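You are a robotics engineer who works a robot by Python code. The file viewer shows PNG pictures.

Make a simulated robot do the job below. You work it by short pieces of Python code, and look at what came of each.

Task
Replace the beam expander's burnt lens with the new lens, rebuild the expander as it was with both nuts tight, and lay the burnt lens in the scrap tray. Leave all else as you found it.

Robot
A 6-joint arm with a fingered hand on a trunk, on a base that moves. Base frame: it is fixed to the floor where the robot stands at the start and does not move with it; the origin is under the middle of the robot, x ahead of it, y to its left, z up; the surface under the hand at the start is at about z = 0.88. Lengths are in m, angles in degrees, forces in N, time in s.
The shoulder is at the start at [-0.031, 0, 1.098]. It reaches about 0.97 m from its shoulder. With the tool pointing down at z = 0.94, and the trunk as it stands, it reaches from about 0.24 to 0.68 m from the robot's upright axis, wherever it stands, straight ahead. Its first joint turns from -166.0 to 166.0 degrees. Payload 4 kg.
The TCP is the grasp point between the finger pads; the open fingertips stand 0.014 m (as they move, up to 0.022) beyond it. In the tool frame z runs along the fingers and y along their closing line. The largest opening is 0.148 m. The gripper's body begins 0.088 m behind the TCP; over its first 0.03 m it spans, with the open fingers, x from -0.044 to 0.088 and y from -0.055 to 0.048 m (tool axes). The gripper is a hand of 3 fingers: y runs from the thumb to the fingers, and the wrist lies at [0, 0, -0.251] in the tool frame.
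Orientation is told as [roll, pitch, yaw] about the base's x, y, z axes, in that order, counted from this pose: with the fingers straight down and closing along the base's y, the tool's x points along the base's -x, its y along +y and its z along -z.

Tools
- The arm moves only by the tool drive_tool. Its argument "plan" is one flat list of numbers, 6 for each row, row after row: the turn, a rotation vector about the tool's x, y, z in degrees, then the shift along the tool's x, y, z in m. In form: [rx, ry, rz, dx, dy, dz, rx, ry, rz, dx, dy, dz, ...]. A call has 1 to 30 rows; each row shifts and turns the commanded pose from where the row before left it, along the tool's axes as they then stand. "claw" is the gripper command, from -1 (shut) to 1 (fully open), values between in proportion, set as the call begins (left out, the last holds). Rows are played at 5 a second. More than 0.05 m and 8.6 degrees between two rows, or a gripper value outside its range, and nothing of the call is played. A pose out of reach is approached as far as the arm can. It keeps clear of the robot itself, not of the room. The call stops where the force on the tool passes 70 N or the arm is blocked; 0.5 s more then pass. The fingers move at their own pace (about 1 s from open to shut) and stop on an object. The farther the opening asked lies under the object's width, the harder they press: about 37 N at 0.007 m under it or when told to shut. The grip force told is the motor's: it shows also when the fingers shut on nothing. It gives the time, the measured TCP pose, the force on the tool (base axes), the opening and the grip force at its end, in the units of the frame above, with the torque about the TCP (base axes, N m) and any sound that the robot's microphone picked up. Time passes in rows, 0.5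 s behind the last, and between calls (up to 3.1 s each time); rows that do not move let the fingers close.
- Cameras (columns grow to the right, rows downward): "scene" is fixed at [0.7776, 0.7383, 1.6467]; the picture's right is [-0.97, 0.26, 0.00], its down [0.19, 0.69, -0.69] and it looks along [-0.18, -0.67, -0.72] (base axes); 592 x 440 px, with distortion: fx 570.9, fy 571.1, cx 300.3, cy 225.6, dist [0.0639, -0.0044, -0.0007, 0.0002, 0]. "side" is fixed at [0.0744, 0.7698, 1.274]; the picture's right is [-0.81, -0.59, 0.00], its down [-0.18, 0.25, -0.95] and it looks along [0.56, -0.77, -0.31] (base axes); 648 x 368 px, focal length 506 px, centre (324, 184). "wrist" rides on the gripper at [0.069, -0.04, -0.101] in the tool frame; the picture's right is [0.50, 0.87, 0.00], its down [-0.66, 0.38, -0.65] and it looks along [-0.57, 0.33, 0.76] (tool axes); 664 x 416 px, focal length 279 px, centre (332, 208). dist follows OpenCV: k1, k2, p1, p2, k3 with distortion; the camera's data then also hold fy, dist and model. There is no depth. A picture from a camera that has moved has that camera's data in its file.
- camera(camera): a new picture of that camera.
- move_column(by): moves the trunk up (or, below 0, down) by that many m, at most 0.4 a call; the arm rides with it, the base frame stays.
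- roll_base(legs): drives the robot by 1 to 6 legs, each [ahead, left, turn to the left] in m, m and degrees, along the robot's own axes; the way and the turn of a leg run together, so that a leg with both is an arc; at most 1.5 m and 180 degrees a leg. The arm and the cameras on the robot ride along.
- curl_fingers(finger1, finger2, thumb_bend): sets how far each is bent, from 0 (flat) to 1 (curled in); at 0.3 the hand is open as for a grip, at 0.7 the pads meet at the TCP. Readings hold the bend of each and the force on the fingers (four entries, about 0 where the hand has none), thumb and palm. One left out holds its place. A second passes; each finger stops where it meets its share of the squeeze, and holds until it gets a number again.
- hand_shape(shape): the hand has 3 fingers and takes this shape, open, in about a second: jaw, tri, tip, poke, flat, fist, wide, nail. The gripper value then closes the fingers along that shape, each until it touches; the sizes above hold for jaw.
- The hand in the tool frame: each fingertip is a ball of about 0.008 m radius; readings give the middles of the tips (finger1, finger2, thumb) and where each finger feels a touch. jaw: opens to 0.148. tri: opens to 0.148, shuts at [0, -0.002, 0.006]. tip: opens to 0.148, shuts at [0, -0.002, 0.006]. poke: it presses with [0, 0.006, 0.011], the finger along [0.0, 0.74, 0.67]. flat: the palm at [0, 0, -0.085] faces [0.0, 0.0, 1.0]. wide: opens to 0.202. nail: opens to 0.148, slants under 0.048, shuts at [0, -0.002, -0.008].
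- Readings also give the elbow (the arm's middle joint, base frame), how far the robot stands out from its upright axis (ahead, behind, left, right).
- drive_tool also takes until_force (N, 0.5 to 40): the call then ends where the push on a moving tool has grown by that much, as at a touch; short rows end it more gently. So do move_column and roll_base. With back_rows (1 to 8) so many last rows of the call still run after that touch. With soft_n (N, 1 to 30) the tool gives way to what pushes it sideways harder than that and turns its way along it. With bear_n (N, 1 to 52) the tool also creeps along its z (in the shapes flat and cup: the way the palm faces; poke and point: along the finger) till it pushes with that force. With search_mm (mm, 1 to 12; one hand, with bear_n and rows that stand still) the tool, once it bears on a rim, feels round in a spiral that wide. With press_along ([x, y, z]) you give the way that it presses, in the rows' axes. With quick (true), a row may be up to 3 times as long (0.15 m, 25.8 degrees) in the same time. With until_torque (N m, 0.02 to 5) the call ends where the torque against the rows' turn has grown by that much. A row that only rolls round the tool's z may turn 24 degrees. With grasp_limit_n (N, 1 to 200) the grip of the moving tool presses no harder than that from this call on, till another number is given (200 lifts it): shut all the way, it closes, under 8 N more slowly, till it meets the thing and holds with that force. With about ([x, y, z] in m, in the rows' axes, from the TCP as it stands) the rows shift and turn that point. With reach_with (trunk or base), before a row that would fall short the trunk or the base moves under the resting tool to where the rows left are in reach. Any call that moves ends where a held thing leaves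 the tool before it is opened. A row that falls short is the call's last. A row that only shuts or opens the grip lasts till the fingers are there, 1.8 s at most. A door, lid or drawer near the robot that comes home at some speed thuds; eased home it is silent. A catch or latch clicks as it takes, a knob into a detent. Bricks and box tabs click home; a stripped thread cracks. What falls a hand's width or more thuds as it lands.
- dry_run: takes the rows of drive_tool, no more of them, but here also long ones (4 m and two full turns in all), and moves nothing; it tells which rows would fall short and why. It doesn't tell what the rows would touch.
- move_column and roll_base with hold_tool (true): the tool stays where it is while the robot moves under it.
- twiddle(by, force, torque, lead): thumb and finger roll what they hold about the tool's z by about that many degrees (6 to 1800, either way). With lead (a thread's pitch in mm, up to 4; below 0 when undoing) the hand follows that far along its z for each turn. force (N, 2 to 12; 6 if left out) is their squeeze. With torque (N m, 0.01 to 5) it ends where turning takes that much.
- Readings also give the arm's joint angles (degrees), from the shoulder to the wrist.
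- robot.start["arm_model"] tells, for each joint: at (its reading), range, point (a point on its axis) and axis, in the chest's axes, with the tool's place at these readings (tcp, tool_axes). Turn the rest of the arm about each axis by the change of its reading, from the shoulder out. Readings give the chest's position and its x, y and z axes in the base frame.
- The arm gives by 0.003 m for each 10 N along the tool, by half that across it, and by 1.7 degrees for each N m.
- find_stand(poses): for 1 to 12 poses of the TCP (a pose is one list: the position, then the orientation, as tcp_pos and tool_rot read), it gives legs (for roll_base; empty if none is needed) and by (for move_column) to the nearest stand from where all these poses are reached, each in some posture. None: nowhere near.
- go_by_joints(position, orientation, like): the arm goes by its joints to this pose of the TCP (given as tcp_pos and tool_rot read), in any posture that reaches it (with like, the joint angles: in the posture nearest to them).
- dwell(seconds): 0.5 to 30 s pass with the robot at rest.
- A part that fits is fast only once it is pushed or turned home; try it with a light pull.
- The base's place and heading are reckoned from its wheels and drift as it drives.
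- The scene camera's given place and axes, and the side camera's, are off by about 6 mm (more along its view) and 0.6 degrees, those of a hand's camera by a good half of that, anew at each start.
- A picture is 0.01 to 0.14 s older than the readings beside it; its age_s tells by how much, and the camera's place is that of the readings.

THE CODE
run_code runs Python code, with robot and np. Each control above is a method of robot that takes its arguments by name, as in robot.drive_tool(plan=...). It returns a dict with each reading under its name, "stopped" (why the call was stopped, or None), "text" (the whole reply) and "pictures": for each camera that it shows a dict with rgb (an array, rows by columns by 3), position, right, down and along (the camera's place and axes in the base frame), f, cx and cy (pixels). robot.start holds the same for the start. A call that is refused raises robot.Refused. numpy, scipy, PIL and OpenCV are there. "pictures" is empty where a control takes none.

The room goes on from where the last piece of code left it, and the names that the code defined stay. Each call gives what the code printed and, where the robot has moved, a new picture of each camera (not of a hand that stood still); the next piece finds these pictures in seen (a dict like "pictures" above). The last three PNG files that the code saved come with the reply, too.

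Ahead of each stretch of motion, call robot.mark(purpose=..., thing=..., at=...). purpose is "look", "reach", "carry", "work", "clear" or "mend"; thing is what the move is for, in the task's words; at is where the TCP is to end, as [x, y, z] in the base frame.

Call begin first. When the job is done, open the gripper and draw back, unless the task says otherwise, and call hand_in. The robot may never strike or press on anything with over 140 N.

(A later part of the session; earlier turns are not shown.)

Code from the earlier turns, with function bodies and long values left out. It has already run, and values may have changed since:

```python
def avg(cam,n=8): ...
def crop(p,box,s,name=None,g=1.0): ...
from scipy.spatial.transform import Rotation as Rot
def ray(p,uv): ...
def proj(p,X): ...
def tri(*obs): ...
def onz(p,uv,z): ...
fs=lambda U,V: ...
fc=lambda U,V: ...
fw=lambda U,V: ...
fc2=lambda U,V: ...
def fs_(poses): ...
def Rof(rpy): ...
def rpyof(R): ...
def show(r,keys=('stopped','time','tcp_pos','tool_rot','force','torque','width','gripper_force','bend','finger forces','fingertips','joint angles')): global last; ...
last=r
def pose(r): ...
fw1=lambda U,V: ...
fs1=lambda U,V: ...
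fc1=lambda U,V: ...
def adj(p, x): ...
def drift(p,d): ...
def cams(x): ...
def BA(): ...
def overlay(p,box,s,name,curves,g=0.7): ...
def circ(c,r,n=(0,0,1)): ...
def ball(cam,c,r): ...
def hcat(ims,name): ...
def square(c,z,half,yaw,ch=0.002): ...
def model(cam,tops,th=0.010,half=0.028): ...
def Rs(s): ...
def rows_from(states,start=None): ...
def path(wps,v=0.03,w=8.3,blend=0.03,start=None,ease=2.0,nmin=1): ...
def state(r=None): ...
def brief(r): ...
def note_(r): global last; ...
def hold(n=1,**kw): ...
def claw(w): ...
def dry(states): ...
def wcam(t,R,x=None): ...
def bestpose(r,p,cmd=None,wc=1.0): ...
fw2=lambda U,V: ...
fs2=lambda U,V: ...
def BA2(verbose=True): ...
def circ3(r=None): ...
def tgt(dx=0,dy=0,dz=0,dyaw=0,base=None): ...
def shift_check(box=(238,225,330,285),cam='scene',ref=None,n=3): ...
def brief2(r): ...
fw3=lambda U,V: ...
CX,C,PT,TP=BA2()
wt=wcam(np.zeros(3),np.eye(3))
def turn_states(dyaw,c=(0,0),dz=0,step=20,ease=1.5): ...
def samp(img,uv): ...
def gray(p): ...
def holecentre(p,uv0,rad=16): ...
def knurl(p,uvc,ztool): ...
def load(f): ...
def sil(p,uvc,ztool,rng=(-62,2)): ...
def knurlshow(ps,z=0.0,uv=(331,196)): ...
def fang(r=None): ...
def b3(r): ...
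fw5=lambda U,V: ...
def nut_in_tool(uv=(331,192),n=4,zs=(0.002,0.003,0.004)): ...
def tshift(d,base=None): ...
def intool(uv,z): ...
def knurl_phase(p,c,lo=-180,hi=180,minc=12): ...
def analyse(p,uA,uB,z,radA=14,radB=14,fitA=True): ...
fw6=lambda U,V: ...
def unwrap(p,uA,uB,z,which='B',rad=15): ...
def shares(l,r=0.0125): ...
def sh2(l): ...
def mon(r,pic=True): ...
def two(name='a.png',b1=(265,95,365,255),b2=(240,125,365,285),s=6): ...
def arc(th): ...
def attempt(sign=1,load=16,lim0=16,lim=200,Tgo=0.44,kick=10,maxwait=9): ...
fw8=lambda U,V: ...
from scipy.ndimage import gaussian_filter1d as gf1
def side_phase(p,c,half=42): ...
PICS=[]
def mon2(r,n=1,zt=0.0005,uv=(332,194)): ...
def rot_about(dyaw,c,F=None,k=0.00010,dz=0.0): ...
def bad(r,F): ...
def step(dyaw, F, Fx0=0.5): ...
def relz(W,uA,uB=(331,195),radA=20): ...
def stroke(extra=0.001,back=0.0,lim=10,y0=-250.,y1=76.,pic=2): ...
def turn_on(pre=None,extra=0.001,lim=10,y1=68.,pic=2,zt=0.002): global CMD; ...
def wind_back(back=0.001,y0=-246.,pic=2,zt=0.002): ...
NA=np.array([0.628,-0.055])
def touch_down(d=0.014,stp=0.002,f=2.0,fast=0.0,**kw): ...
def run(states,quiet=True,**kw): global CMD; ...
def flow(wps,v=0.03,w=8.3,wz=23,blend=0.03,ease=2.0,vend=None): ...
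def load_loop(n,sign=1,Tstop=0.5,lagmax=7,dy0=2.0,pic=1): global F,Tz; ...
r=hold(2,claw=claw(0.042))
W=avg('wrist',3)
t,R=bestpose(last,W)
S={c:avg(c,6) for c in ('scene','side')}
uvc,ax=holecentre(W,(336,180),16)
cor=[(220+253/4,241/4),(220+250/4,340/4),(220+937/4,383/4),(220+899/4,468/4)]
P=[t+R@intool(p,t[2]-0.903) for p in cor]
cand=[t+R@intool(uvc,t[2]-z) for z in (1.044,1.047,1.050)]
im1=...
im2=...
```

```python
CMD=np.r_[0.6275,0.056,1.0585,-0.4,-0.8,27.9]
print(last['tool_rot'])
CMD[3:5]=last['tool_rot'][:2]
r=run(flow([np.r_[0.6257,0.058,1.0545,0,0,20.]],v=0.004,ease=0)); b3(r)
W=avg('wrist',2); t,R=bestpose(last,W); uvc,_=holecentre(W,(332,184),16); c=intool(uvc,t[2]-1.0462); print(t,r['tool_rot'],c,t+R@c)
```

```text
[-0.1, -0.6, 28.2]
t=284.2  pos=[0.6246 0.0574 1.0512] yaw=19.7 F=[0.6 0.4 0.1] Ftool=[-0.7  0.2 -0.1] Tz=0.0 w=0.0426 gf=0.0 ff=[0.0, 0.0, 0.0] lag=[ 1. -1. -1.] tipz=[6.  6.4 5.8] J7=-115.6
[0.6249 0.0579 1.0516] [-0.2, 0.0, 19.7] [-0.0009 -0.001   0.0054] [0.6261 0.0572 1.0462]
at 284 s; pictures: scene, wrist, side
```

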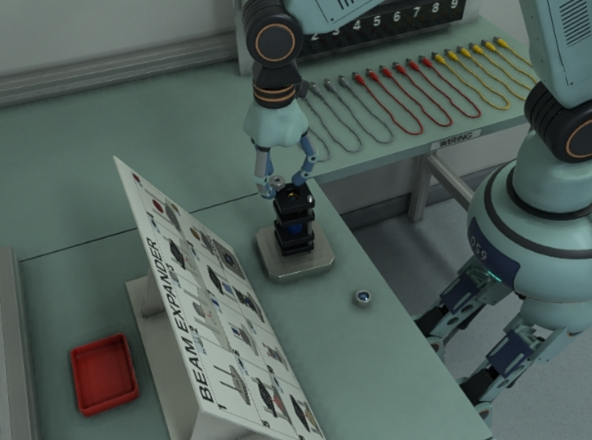

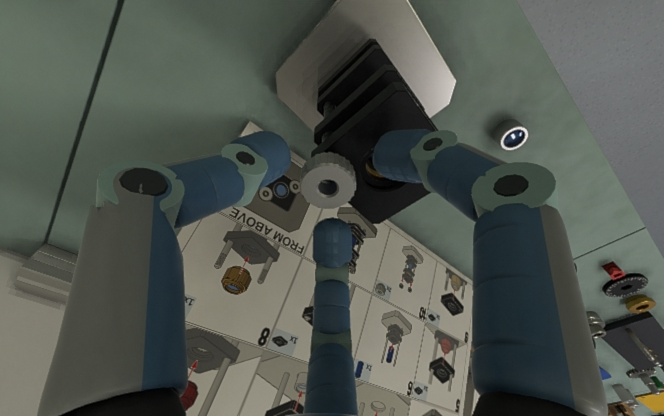

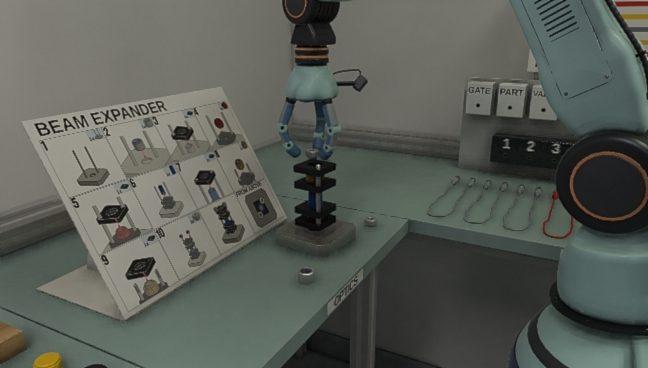

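```python
CMD=np.r_[0.6249,0.0578,1.0515,0,0,20.]
r=run(flow([np.r_[0.6260,0.0574,1.0462,0,0,12.]],v=0.004,ease=0)); mon2(r,2,0.0,(332,194)); b3(r)
r=hold(3,claw=claw(0.015),grasp_limit_n=9); F,Tz,f,ph=mon2(r,1,0.0,(332,194)); print(r.get('touch'))
robot.mark(purpose="work",thing="nut",at=[0.626,0.0574,1.05])
r=run(turn_states(40,dz=0.0016,step=20,ease=1)+[tgt(dyaw=40,dz=0.0016)]*2); F,Tz,f,ph=mon2(r,1,0.0,(332,194)); b3(r)
```

```text
t=285.1  yaw=11.9 T=0.02 F=[0.1 0.4 0.1] f=[0. 0. 0.] w=42.6 gf=0.1 lag=[ 1. -1. -1.] r=[29.6 29.2 28.7] z=[6.  6.4 5.8] c=[ 0.  -0.3] nut=14.1(0.003) 0.2(0.029)
t=285.1  pos=[0.6247 0.0579 1.0456] yaw=11.9 F=[-0.2  0.4 -0.1] Ftool=[0.1 0.4 0.1] Tz=-0.02 w=0.0426 gf=0.1 ff=[0.0, 0.1, 0.1] lag=[ 1. -1. -1.] tipz=[6.  6.4 5.8] J7=-108.0
t=286.2  yaw=11.9 T=0.03 F=[-0.2 -0.6 -0. ] f=[6. 6. 6.] w=26.1 gf=9.6 lag=[ 0. -2. -1.] r=[18.8 18.3 18.1] z=[4.7 4.4 4.7] c=[-0.5  0.3] nut=0.2(0.009) 0.5(0.025)
[[0.0113, 0.0058, 0.0051], [-0.0125, 0.0054, 0.0049], [-0.0006, -0.0131, 0.0054]]
t=287.3  yaw=51.9 T=-0.01 F=[0.2 0.2 4. ] f=[6. 6. 6.] w=25.9 gf=9.1 lag=[0. 2. 0.] r=[18.8 18.7 19.1] z=[4.7 4.6 4.8] c=[-0.2  0. ] nut=9.9(0.007) 8.4(0.020)
t=287.3  pos=[0.6257 0.0576 1.0462] yaw=51.9 F=[-0.4 -0.  -4. ] Ftool=[0.2 0.2 4. ] Tz=0.01 w=0.0259 gf=9.1 ff=[5.8, 5.6, 6.2] lag=[0. 2. 0.] tipz=[4.7 4.6 4.8] J7=-148.1
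at 287 s; pictures: scene, wrist, side
```

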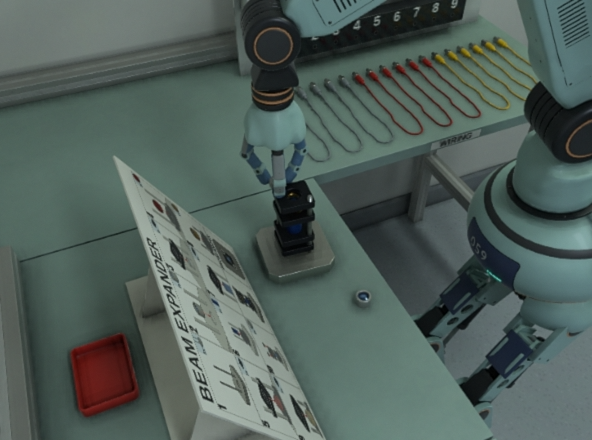

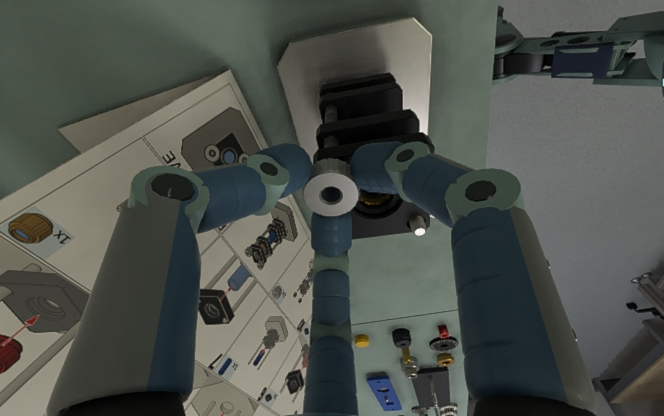

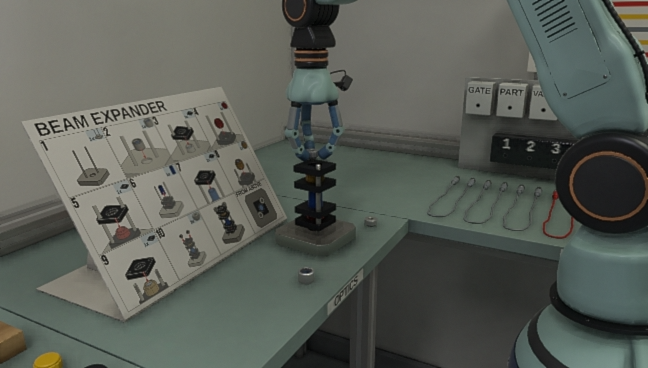

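```python
r,F=wind_back(0.0022,y0=-200.,zt=-0.0005)
uvc,_=holecentre(PICS[-1][2],(332,195),17); c=intool(uvc,-0.0005); print(c,r['tcp_pos'])
if np.abs(F).max()<1.8 and np.hypot(*c[:2])<0.002:
    r,F=turn_on(y1=50.,extra=0.0012,lim=9,zt=-0.0005)
```

```text
t=290.8  yaw=159.6 T=-0.02 F=[ 0.2  0.2 -0.3] f=[0. 0. 0.] w=34.7 gf=0.0 lag=[-0.  1.  2.] r=[25.3 25.5 26.1] z=[6.5 5.8 6.1] c=[ 0.6 -0.3] nut=12.5(0.005) 2.1(0.015)
[ 0.0006 -0.0003 -0.0005] [0.6257, 0.0575, 1.046]
t=294.8  yaw=50.0 T=-0.00 F=[-0.3  0.9 -0.6] f=[8. 7. 8.] w=22.6 gf=9.2 lag=[-1. -2.  1.] r=[19.3 17.  18.7] z=[6.8 6.7 4.9] c=[-0.3 -0. ] nut=9.8(0.019) 12.2(0.023)
   z cmd 1.0477 [0.6264, 0.0569, 1.0469]
at 295 s; pictures: scene, wrist, side
```

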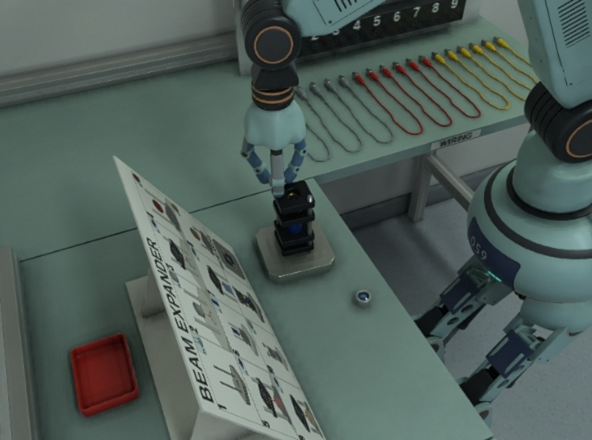

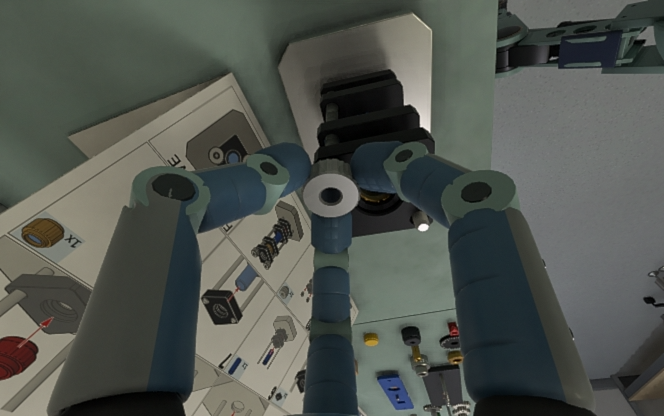

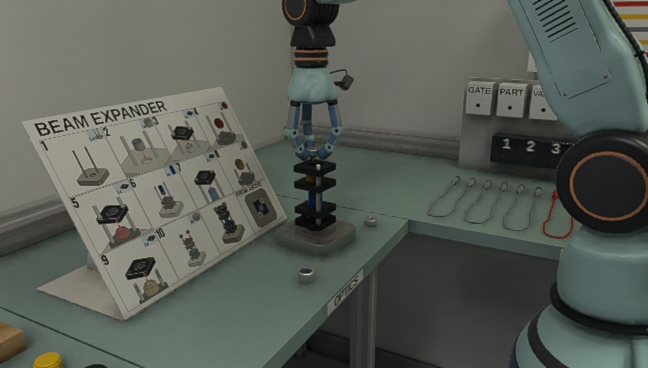

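```python
robot.mark(purpose="carry",thing="nut",at=[NA[0],NA[1],0.895])
r=run([tgt(dz=0.004),tgt(dz=0.009)],until_force=3); F,Tz,f,ph=mon2(r,1,-0.0005)
if not r['stopped'] and F[2]<1.5:
    r=run(flow([np.r_[CMD[:2],1.078,0,0,45],np.r_[NA[0],NA[1]+0.015,1.07,0,0,20],np.r_[NA,1.0,0,0,5],np.r_[NA,0.902,0,0,-10]],blend=[0.012,0.04,0.04])); b3(r)
    r=touch_down(0.012); b3(r); print(r.get('touch')); mon2(r,1,-0.0005)
```

```text
t=295.6  yaw=49.7 T=0.01 F=[-0.2  0.1  0.2] f=[8. 8. 8.] w=23.4 gf=9.0 lag=[-2. -2.  1.] r=[18.5 17.5 18.7] z=[5.3 4.9 4.9] c=[-0.3 -0.1] nut=12.4(0.012) 14.6(0.012)
t=298.2  pos=[ 0.6264 -0.0572  0.9019] yaw=-10.6 F=[-0.1 -0.8  0.7] Ftool=[-0.  -0.8 -0.7] Tz=0.02 w=0.0234 gf=9.2 ff=[8.0, 7.7, 7.7] lag=[-2. -2.  1.] tipz=[5.3 4.9 4.9] J7=-100.3
resynced [  0.628   -0.055    0.8952   0.       0.     -10.    ]
t=299.9 stopped in row 6: the force on the tool changed by as much as was asked; the commanded pose now lies on the row's line, as far along as the tool got pos=[ 0.6275 -0.0563  0.8952] yaw=-10.5 F=[0.5 0.  0.8] Ftool=[-0.5  0.1 -0.8] Tz=0.01 w=0.0238 gf=8.8 ff=[8.3, 8.3, 8.6] lag=[-2. -2.  1.] tipz=[5.3 4.9 4.9] J7=-100.3
[[0.0111, 0.0061, 0.0057], [-0.0114, 0.0064, 0.0051], [0.0006, -0.0149, 0.0063]]
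t=299.9 stopped in row 6: the force on the tool changed by as much as was asked; the commanded pose now lies on the row's line, as far along as the tool got yaw=-10.5 T=-0.01 F=[-0.5  0.1 -0.8] f=[8. 8. 9.] w=23.8 gf=8.8 lag=[-2. -2.  1.] r=[18.5 17.5 18.7] z=[5.3 4.9 4.9] c=[-0.2 -0.1] nut=9.6(0.027) 12.0(0.027)
at 300 s; pictures: scene, wrist, side
```

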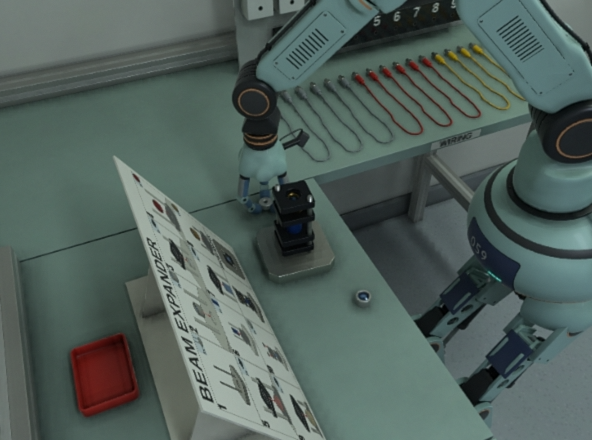

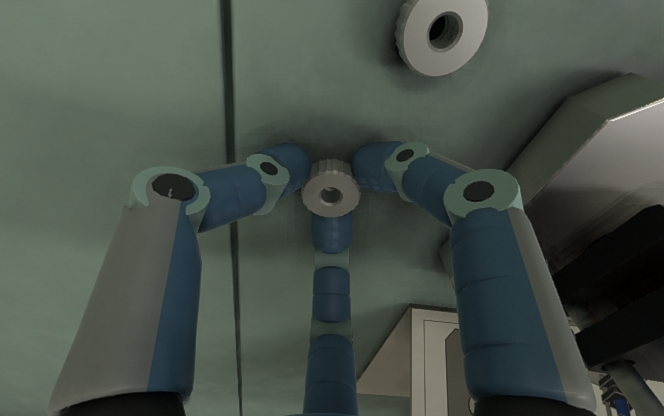

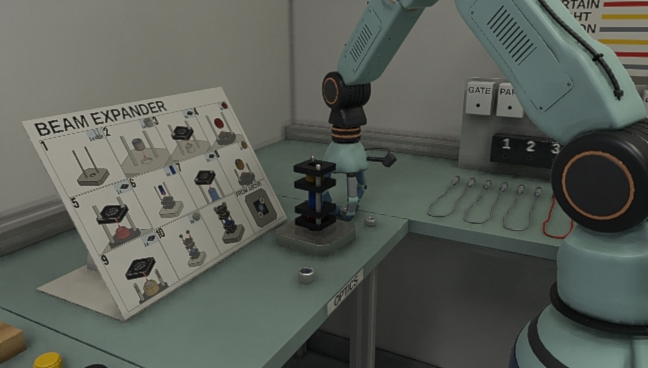

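```python
robot.mark(purpose="clear",thing="nut",at=[NA[0],NA[1],0.93])
r=hold(1,claw=claw(0.088)); W=avg('wrist',2); uvc,_=holecentre(W,(331,195),17); t,R=bestpose(last,W,CMD); NAp=t+R@intool(uvc,0.001); print('nut A parked',NAp)
E=np.array([0.6044,0.078]); ang=137.4; PSI=ang-180
def platepose(E,psi,z,y0=0.005): 
    s=np.r_[E[0],E[1],z,0,0,psi]; s[:3]-=Rs(s)@[0,y0,0]; return s
g=platepose(E,PSI,1.062)
robot.mark(purpose="reach",thing="top plate",at=[float(g[0]),float(g[1]),1.029])
r=run(flow([np.r_[NA,1.0,0,0,-18],np.r_[NA[0]-0.003,NA[1]+0.01,1.085,0,0,-26],g+[0,0,0.02,0,0,2],g],blend=[0.03,0.04,0.015])); b3(r)
W=avg('wrist',4); t,R=bestpose(last,W,CMD); print(t); crop(W,(170,20,500,330),3,'a.png',0.6)
S={c:avg(c,6) for c in ('scene','side')}
hcat([crop(S['side'],(260,70,380,260),5,None,0.55),crop(S['scene'],(235,95,355,285),5,None,0.55)],'b.png')
```

```text
nut A parked [ 0.6261 -0.0557  0.8948]
t=304.9  pos=[0.6    0.0745 1.061 ] yaw=-43.1 F=[-0.3 -0.1 -0.7] Ftool=[ 0.2 -0.3  0.7] Tz=-0.01 w=0.0885 gf=0.1 ff=[0.1, 0.0, 0.1] lag=[-0.  0. -0.] tipz=[6.5 6.4 6.3] J7=-50.6
[0.6002 0.0742 1.0622]
at 305 s; pictures: scene, wrist, side, a.png, b.png
```

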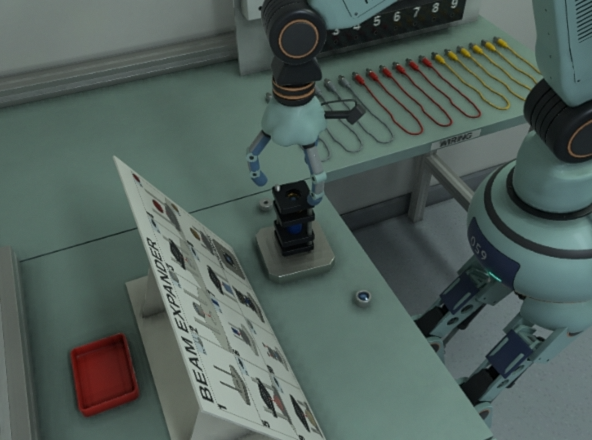

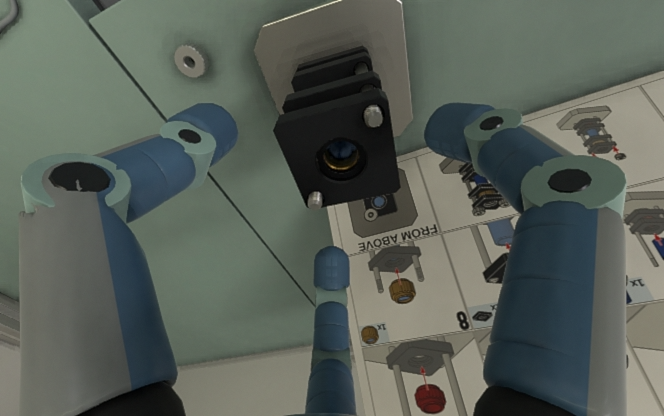

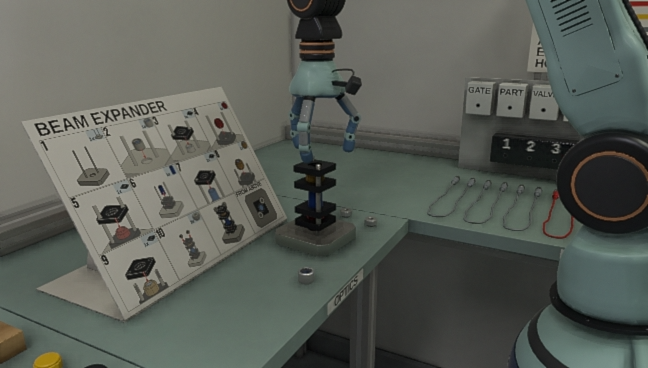

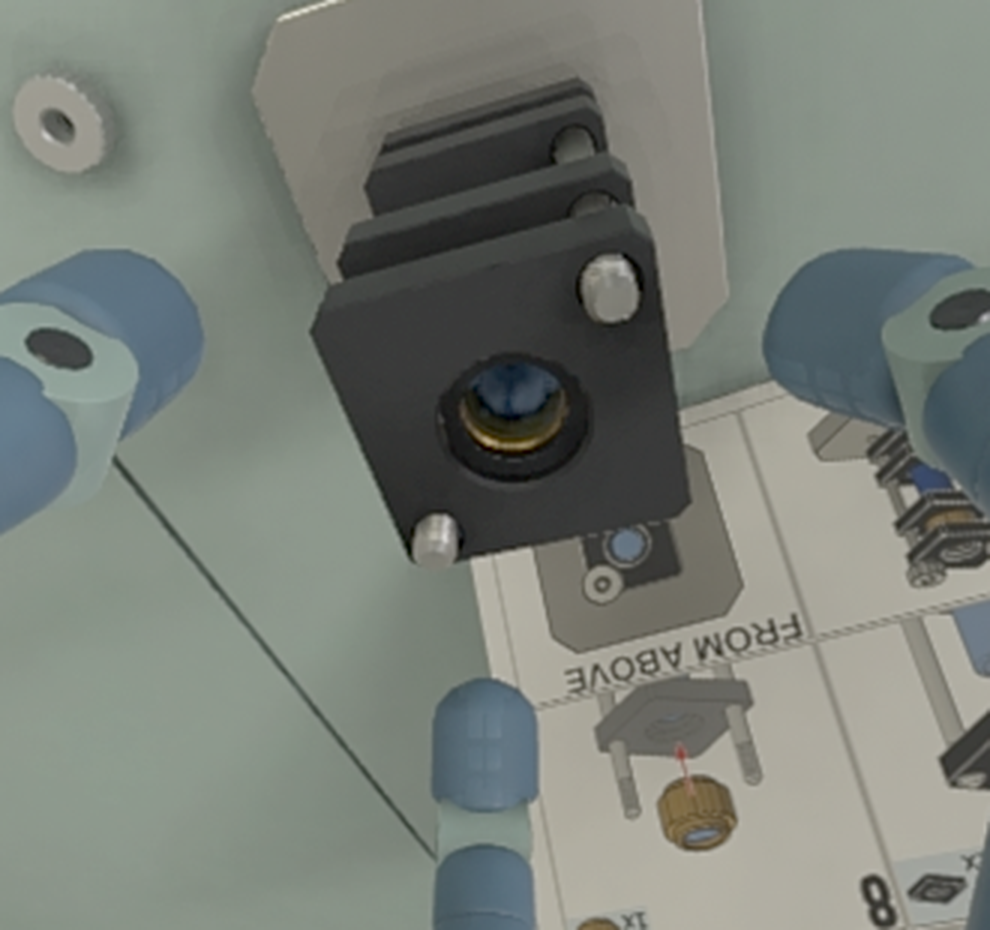

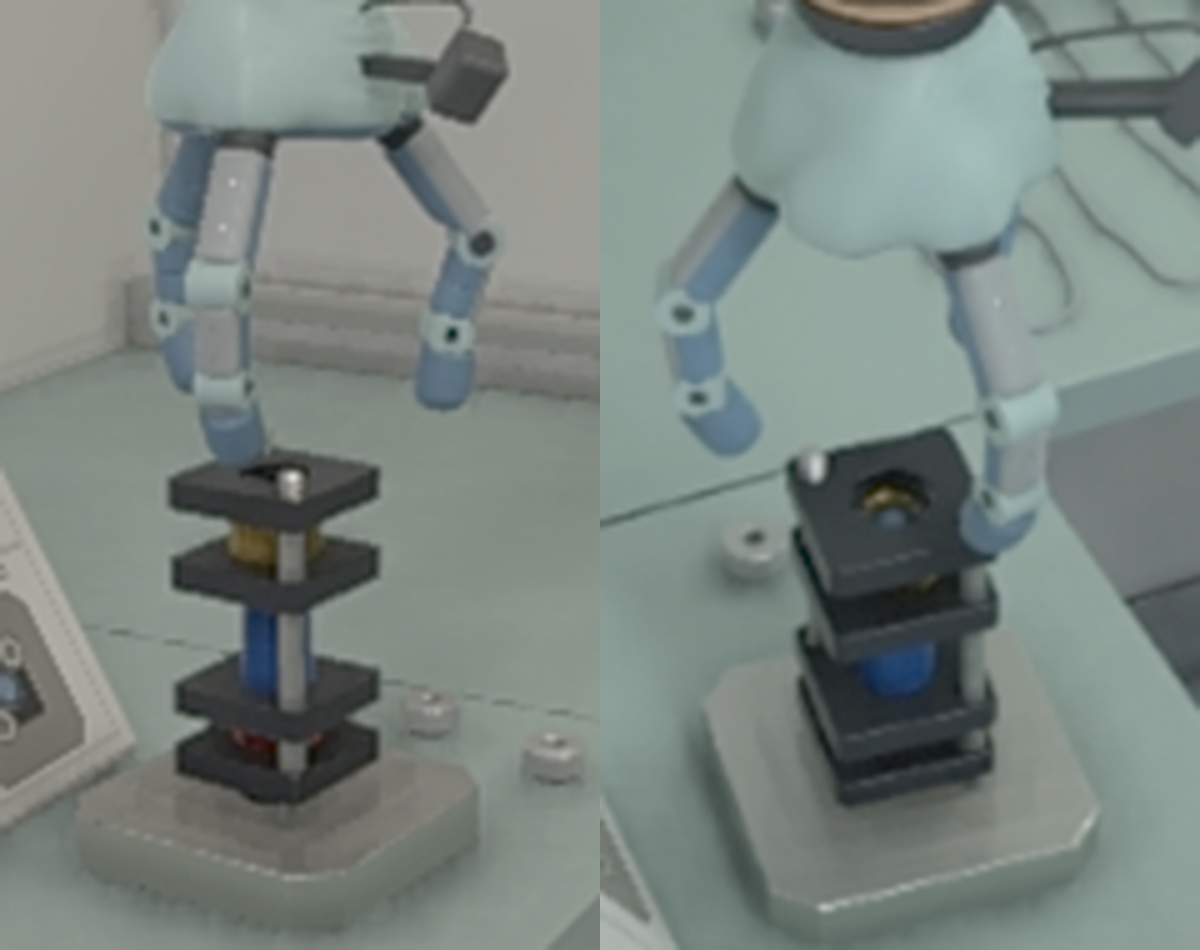

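```python
from scipy.optimize import least_squares
def plate_edges(x,half=0.028,ch=0.0035,th=0.010,cam=None,holes=True,n=14,rodr=0.0295):
    """x = (cx,cy,cz of the top face, rx,ry, yaw of rod line in deg) in the tool frame (z down); returns list of (name, points)"""
    R=Rot.from_euler('xyz',[x[3],x[4],x[5]+45],degrees=True).as_matrix(); c=np.array(x[:3])
    V=[]
    for k in range(4):
        Rk=Rot.from_euler('z',90*k,degrees=True).as_matrix(); V+=[Rk@[half,half-ch,0],Rk@[half-ch,half,0]]
    V=np.array(V); out=[]; cp=(cam or wt)['position']
    for k in range(8):
        a,b=V[k],V[(k+1)%8]; m=n if k%2 else 3; u=np.linspace(0.12 if k%2 else 0.25,0.88 if k%2 else 0.75,m)[:,None]; P=a+(b-a)*u
        nrm=R@((a+b)/2); vis=nrm@(cp-(c+nrm))>0
        out.append((('t' if not vis else 'tn')+str(k),c+P@R.T))
        if vis: out.append(('b'+str(k),c+(P+[0,0,th])@R.T))
    return out
def plate_draw(x,half=0.028,ch=0.0035,th=0.010,rh=0.005,rodr=0.0295):
    R=Rot.from_euler('xyz',[x[3],x[4],x[5]+45],degrees=True).as_matrix(); c=np.array(x[:3]); sq=square((0,0),0,half,0,ch)
    d=R@np.array([0.7071,-0.7071,0])*rodr
    return [(wt,c+sq@R.T,'lime'),(wt,c+(sq+[0,0,th])@R.T,'yellow'),(wt,circ(c,0.0135,R[:,2]),'cyan'),(wt,circ(c+d,rh,R[:,2]),'red'),(wt,circ(c-d,rh,R[:,2]),'red')]
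def find_edges(g,uv,nrm,rng=3.0,sig=0.7):
    s=np.arange(-rng,rng+1e-6,0.1); out=[]; st=[]
    tn=np.stack([-nrm[:,1],nrm[:,0]],1)
    for p,n_,t_ in zip(uv,nrm,tn):
        pr=np.mean([samp(g,p+k*t_+s[:,None]*n_) for k in (-1,0,1)],0); d=np.abs(gf1(pr,sig*10,order=1,mode='nearest'))*10
        d2=d*np.exp(-(s/rng)**2*0.7); k=np.argmax(d2); k0=max(0,k-3); k=k0+np.argmax(d[k0:k+4]); out.append(s[k]); st.append(d[k])
    return np.array(out),np.array(st)
def edge_fit(p,model,x0,free,cam=None,rng=(5,3,2),minst=1.5,skip=(),prior=None,mask=None,g=None,verbose=True):
    cam=cam or wt; x=np.array(x0,float)
    if g is None: g=255*(np.maximum(gray(p),0)/255.)**0.6
    for rg in rng:
        names=[]; obs=[]
        for nm,P in model(x):
            if nm in skip: continue
            uv=proj(cam,P); tn=np.gradient(uv,axis=0); tn/=np.linalg.norm(tn,axis=1)[:,None]; nr=np.stack([tn[:,1],-tn[:,0]],1)
            s,stg=find_edges(g,uv,nr,rg); ok=(stg>minst)&(np.abs(s)<rg-0.15)&(uv[:,0]>2)&(uv[:,1]>2)
            if mask is not None: ok&=mask(uv)
            obs.append((nm,uv+s[:,None]*nr,nr,ok,stg))
        def res(v):
            y=x.copy(); y[free]=v; M=dict(model(y)); r=[]
            for nm,q,nr,ok,stg in obs:
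                if nm in M: r.append((((proj(cam,M[nm])-q)*nr).sum(1)*np.minimum(1,stg/5))[ok])
                else: r.append(np.zeros(ok.sum()))
            if prior is not None: r.append(prior(y))
            return np.concatenate(r)
        sol=least_squares(res,x[free],loss='soft_l1',f_scale=0.3,x_scale='jac'); x[free]=sol.x
    r=res(sol.x)
    if verbose: print('fit n',len(r),'med',np.median(np.abs(r)).round(2),'in',(np.abs(r)<0.6).mean().round(2),{nm:(int(ok.sum()),round(float(np.median((((proj(cam,dict(model(x))[nm])-q)*nr).sum(1))[ok])),1) if ok.any() else None) for nm,q,nr,ok,stg in obs if nm in dict(model(x))})
    return x
x0=np.array([0,0.005,t[2]-1.027,0,0,0,0.028,0.0035,0.010])
m9=lambda x: plate_edges(x[:6],x[6],x[7],x[8])
x=edge_fit(W,m9,x0,[0,1,2,5]); print((x[:3]*1000).round(1),x[3:6].round(1))
x=edge_fit(W,m9,x,[0,1,2,3,4,5,7,8],rng=(2,2)); print((x[:3]*1000).round(1),x[3:6].round(1),x[6:], t+R@x[:3])
im=overlay(W,(260,70,415,220),7,'a.png',plate_draw(x[:6],*x[6:]),0.45)
```

```text
fit n 88 med 0.36 in 0.78 {'t0': (3, -0.9), 't1': (14, -0.2), 't2': (3, -0.9), 't3': (14, 0.4), 'tn4': (3, -0.7), 'b4': (3, -0.3), 'tn5': (14, 1.0), 'b5': (14, -0.2), 'tn6': (3, -0.2), 'b6': (3, -1.1), 't7': (14, 0.3)}
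[ 0.3  5.8 32.9] [ 0.   0.  -0.3]
fit n 88 med 0.13 in 0.9 {'t0': (3, 0.2), 't1': (14, 0.0), 't2': (3, -0.6), 't3': (14, 0.0), 'tn4': (3, -0.1), 'b4': (3, 0.1), 'tn5': (14, 0.1), 'b5': (14, -0.0), 'tn6': (3, 0.1), 'b6': (3, 0.2), 't7': (14, -0.0)}
[-0.4  6.3 33.6] [ 0.3  0.4 -0.4] [0.028  0.0025 0.0119] [0.6048 0.0784 1.0286]
at 305 s; pictures: a.png
```

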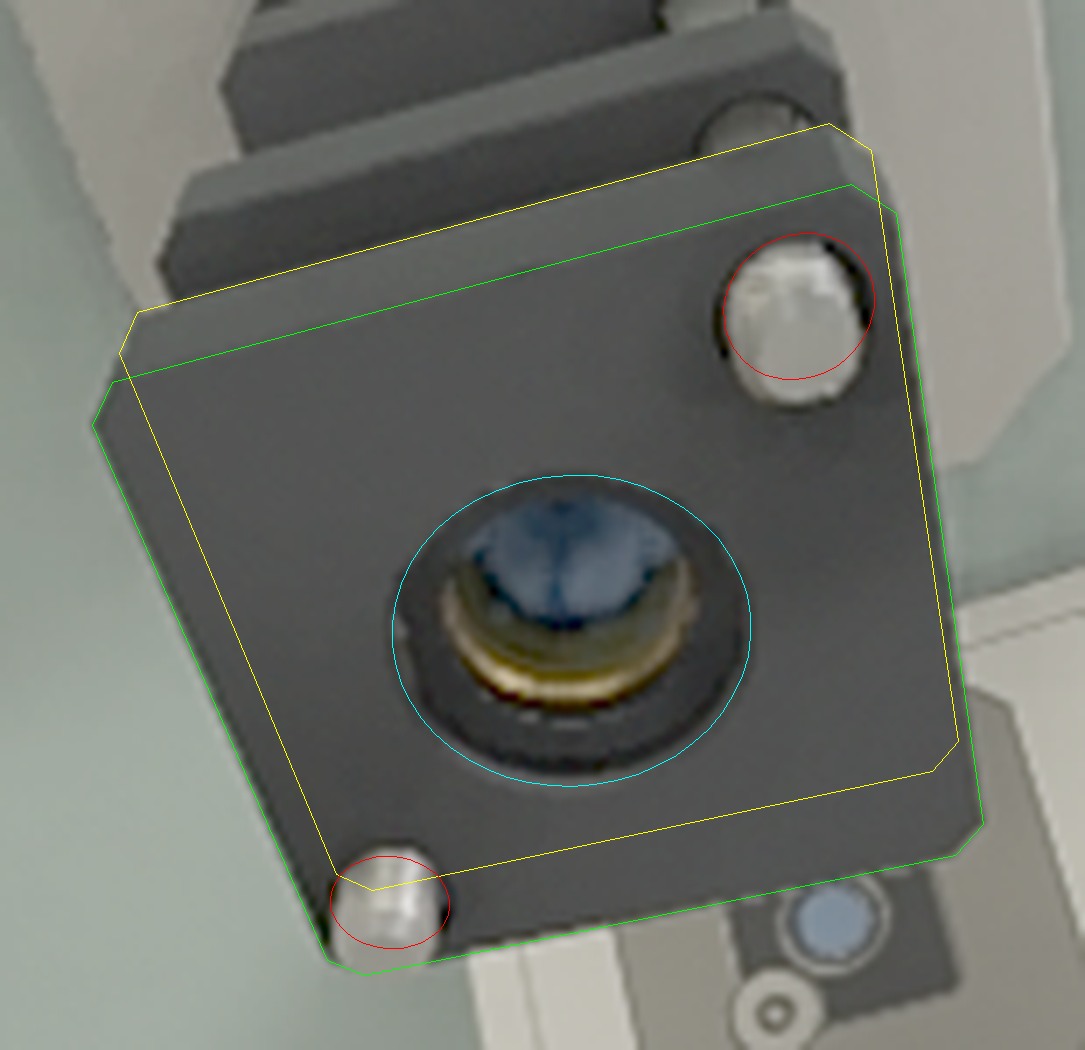

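```python
HALF,CH,PT=0.028,0.0027,0.012
mp=lambda x: plate_edges(x,HALF,CH,PT)
g=tshift([x[0],x[1]-0.0049,x[2]-0.0018]); g[5]-=x[5]; print(g)
r=run(flow([g],v=0.012)); b3(r)
r=hold(3,claw=claw(0.057),grasp_limit_n=8); mon2(r,0); print(r.get('touch'))
W=avg('wrist',3); xp=edge_fit(W,mp,[0,0.005,0.002,0,0,0],[0,1,2,5],rng=(4,2)); print((xp[:3]*1000).round(1),xp[3:].round(1))
im=overlay(W,(220,70,460,290),4,'a.png',plate_draw(xp,HALF,CH,PT),0.45)
```

```text
[  0.6023   0.0751   1.0302   0.       0.     -42.2462]
t=306.2  pos=[0.6011 0.0754 1.0277] yaw=-42.8 F=[-0.6  0.1  0.5] Ftool=[ 0.5 -0.3 -0.5] Tz=0.01 w=0.0885 gf=0.0 ff=[0.0, 0.0, 0.0] lag=[-0.  0. -0.] tipz=[6.5 6.4 6.3] J7=-51.2
t=307.4  yaw=-42.8 T=-0.01 F=[-0.1 -0.3  0. ] f=[5. 5. 6.] w=64.0 gf=8.1 lag=[ 0. -1.  0.] r=[40.2 39.5 39.6] z=[6.5 6.4 6.4]
[[0.0302, 0.0152, 0.0062], [-0.0299, 0.0155, 0.0059], [-0.0001, -0.0347, 0.0059]]
fit n 82 med 0.23 in 0.85 {'t0': (3, 0.5), 't1': (14, 0.1), 't2': (1, 1.5), 't3': (14, -0.3), 'tn4': (3, 1.4), 'b4': (3, 1.2), 'tn5': (10, 0.6), 'b5': (14, -0.1), 'tn6': (3, 0.2), 'b6': (3, -0.2), 't7': (14, -0.1)}
[-0.4  4.4  1.9] [0.  0.  0.1]
at 307 s; pictures: scene, wrist, side, a.png
```

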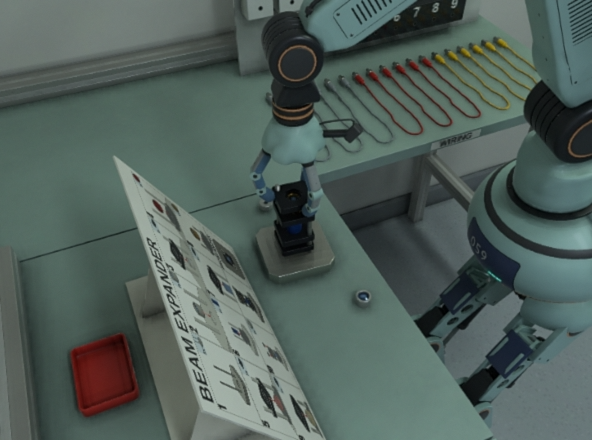

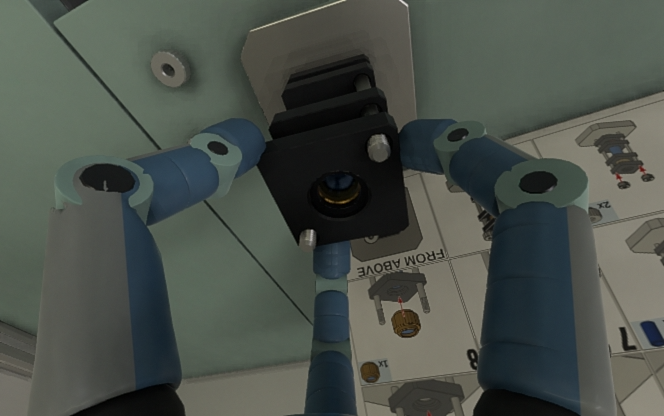

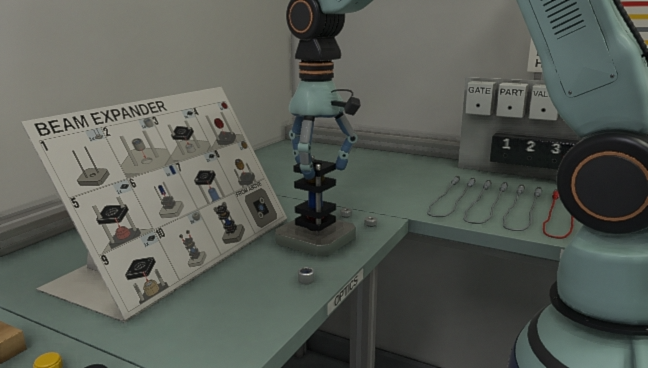

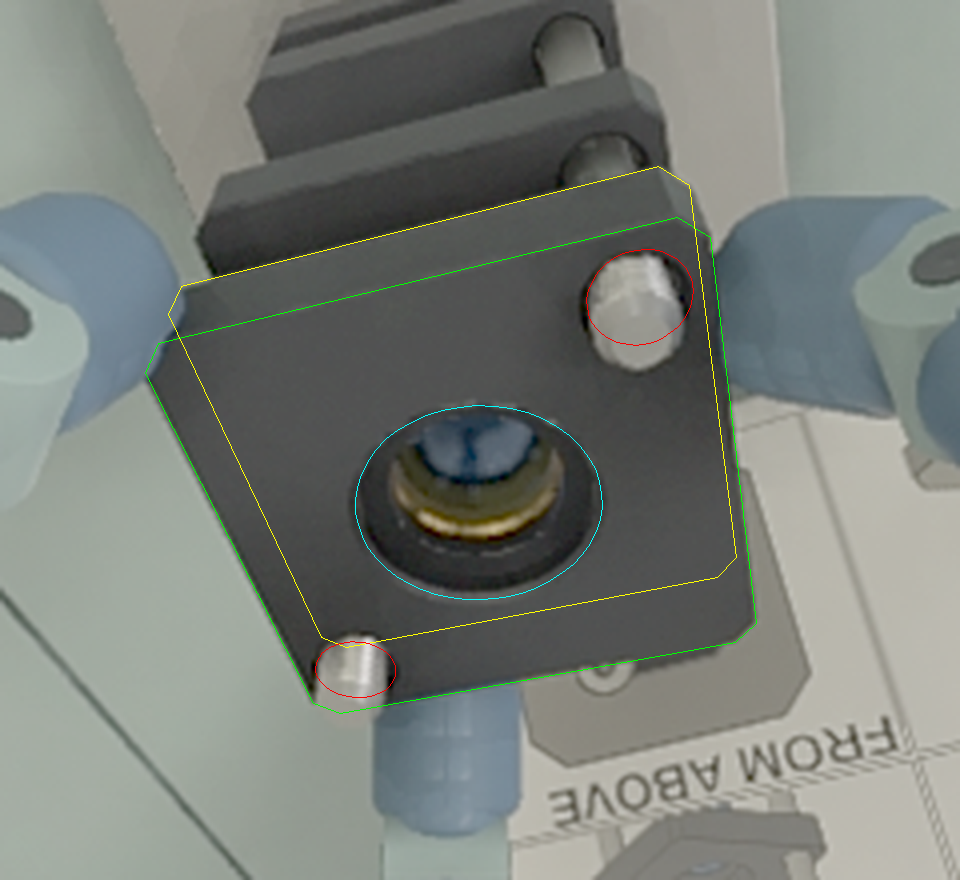

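```python
def UV(u,v): return np.array([0.468+0.988*u-0.151*v,0.2+0.151*u+0.988*v])
SP={4:UV(0.135,0.215),3:UV(0.135,0.115),2:UV(0.135,0.015)}
G={4:CMD.copy()}; XP={4:xp.copy()}
robot.mark(purpose="carry",thing="top plate",at=[float(SP[4][0]),float(SP[4][1]),0.895])
r=run([tgt(dz=z) for z in (0.003,0.008,0.013,0.018,0.023,0.028)],until_force=4); mon2(r,0); b3(r)
W=avg('wrist',3); xq=edge_fit(W,mp,xp,[0,1,2,3,4,5],rng=(3,2)); print((xq[:3]*1000).round(1),xq[3:].round(1))
im=overlay(W,(220,40,460,290),4,'a.png',plate_draw(xq,HALF,CH,PT),0.45)
S={c:avg(c,4) for c in ('scene','side')}
hcat([crop(S['side'],(275,120,360,240),8,None,0.55),crop(S['scene'],(255,145,340,265),8,None,0.55)],'b.png')
```

```text
t=309.0  yaw=-42.8 T=-0.03 F=[ 0.1 -0.8  1.6] f=[5. 5. 7.] w=64.1 gf=7.7 lag=[-1. -1.  0.] r=[38.9 39.5 39.6] z=[5.9 6.4 6.4]
t=309.0  pos=[0.6033 0.075  1.0566] yaw=-42.8 F=[-0.6 -0.5 -1.6] Ftool=[ 0.1 -0.8  1.6] Tz=0.03 w=0.0641 gf=7.7 ff=[5.2, 5.4, 6.6] lag=[-1. -1.  0.] tipz=[5.9 6.4 6.4] J7=-51.2
fit n 85 med 0.11 in 0.88 {'t0': (3, -0.0), 't1': (14, -0.0), 't2': (3, 0.2), 't3': (14, -0.1), 'tn4': (3, 1.2), 'b4': (3, -0.1), 'tn5': (11, 0.1), 'b5': (14, -0.1), 'tn6': (3, -0.7), 'b6': (3, 0.1), 't7': (14, 0.1)}
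[-0.4  4.4  1.8] [ 0.7 -0.6  0.2]
at 309 s; pictures: scene, wrist, side, a.png, b.png
```

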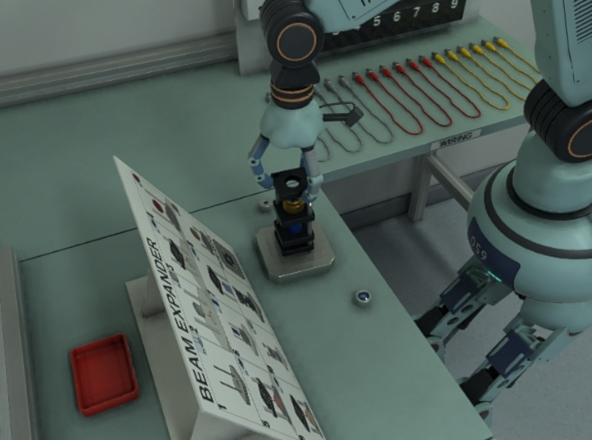

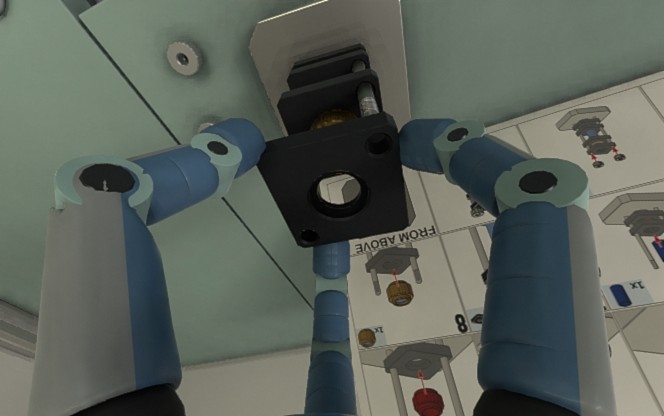

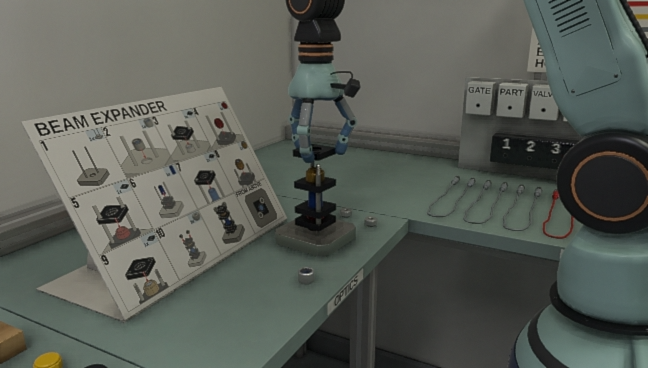

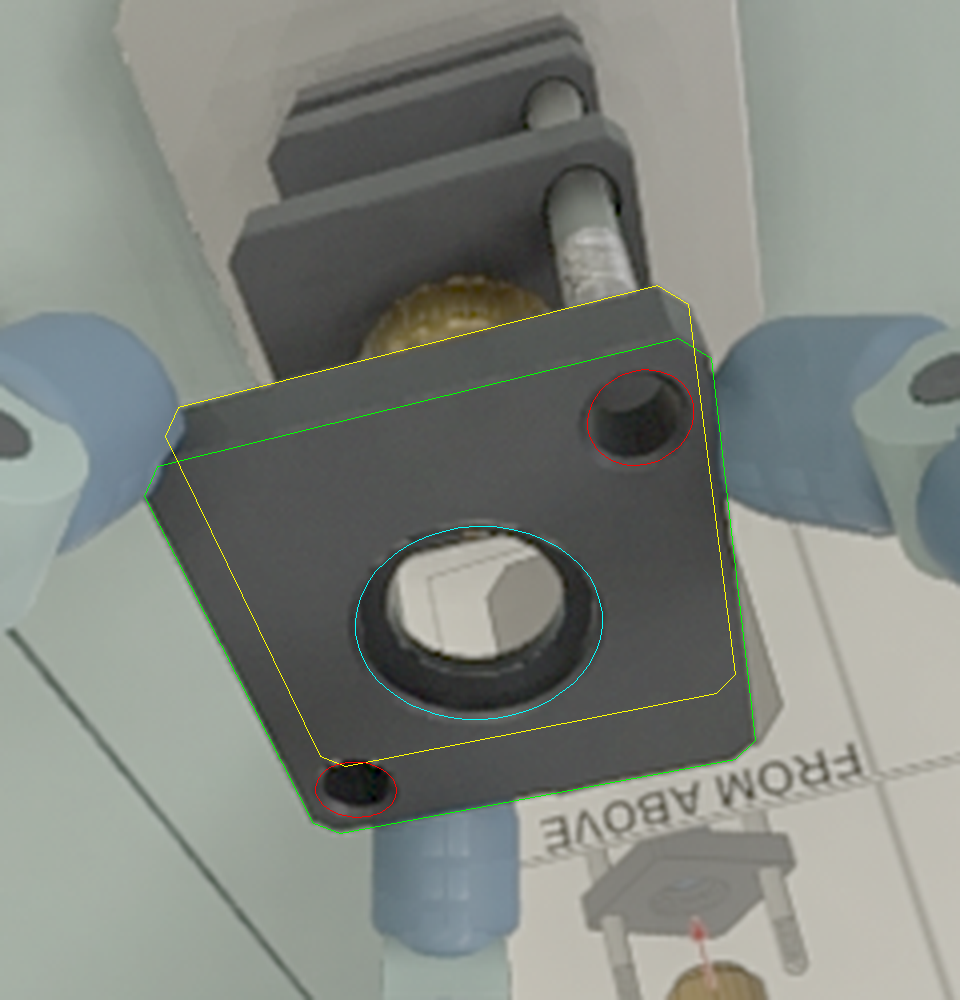

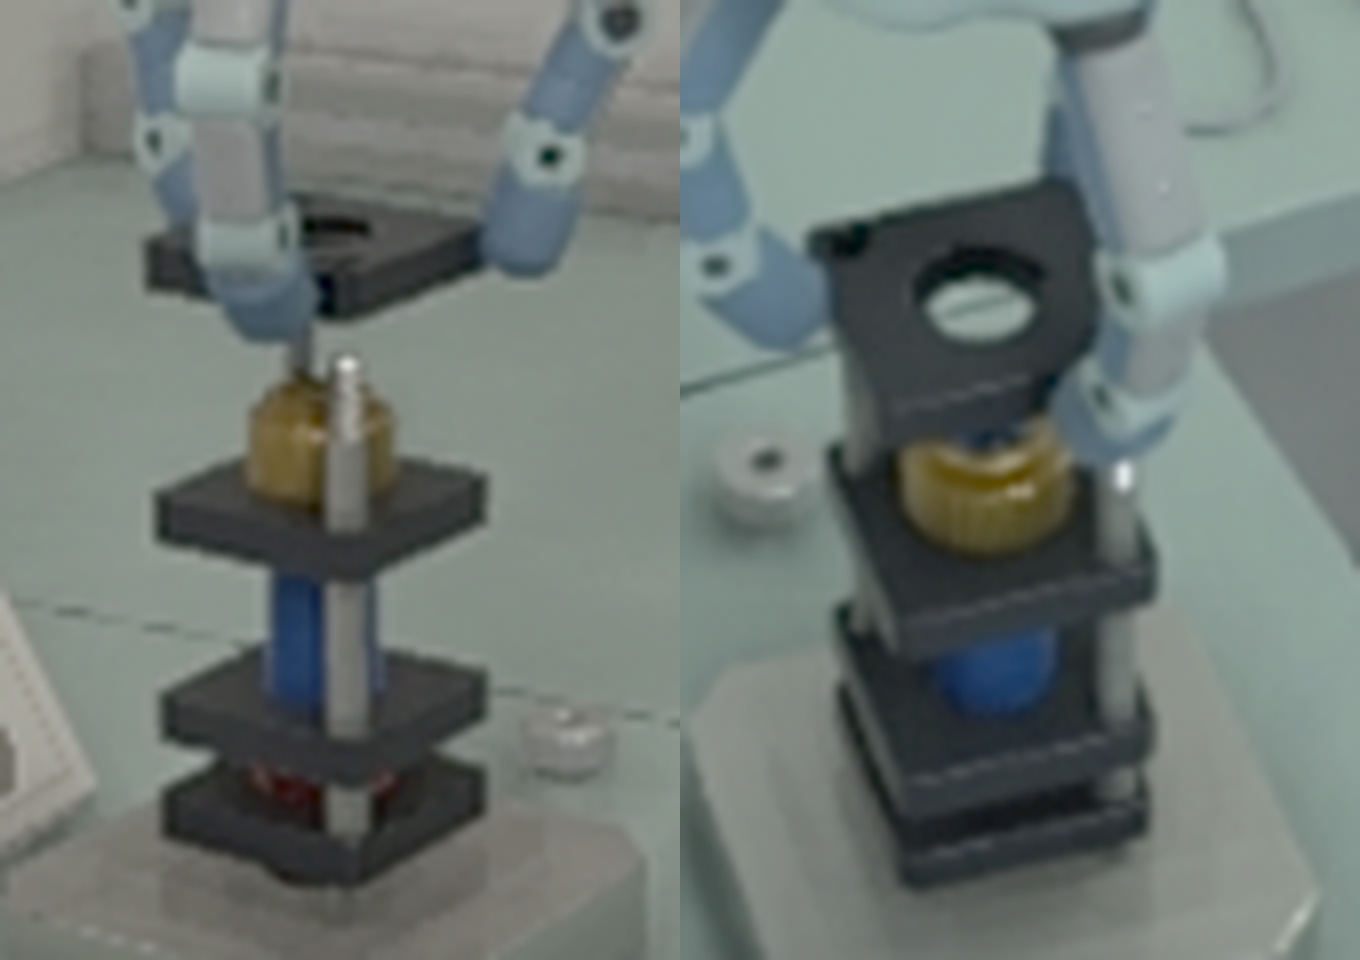

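```python
def spot(k,z,psi=None): 
    psi=G[k][5] if psi is None else psi
    s=np.r_[SP[k],z,0,0,psi]; s[:3]-=Rs(s)@[XP[k][0],XP[k][1],0]; return s
overlay(S['side'],(100,200,400,368),4,'b.png',[(C['sd'],square(SP[k],0.882,0.028,2.4),'red') for k in (4,3,2)])
a=CMD.copy(); b=spot(4,0.935)
r=run(flow([a+[0,0.01,0.012,0,0,0],np.r_[b[0]+0.003,b[1]-0.03,1.04,b[3:]],b],v=0.035,blend=[0.01,0.09],ease=2.5)); b3(r)
```

```text
t=312.2  pos=[0.5672 0.4283 0.9321] yaw=-42.8 F=[ 0.9  0.8 -1.1] Ftool=[-0.1  1.2  1.1] Tz=0.0 w=0.064 gf=7.9 ff=[4.9, 5.3, 7.3] lag=[-1.  1. -0.] tipz=[5.9 5.2 7. ] J7=-5.5
at 312 s; pictures: scene, wrist, side, b.png
```

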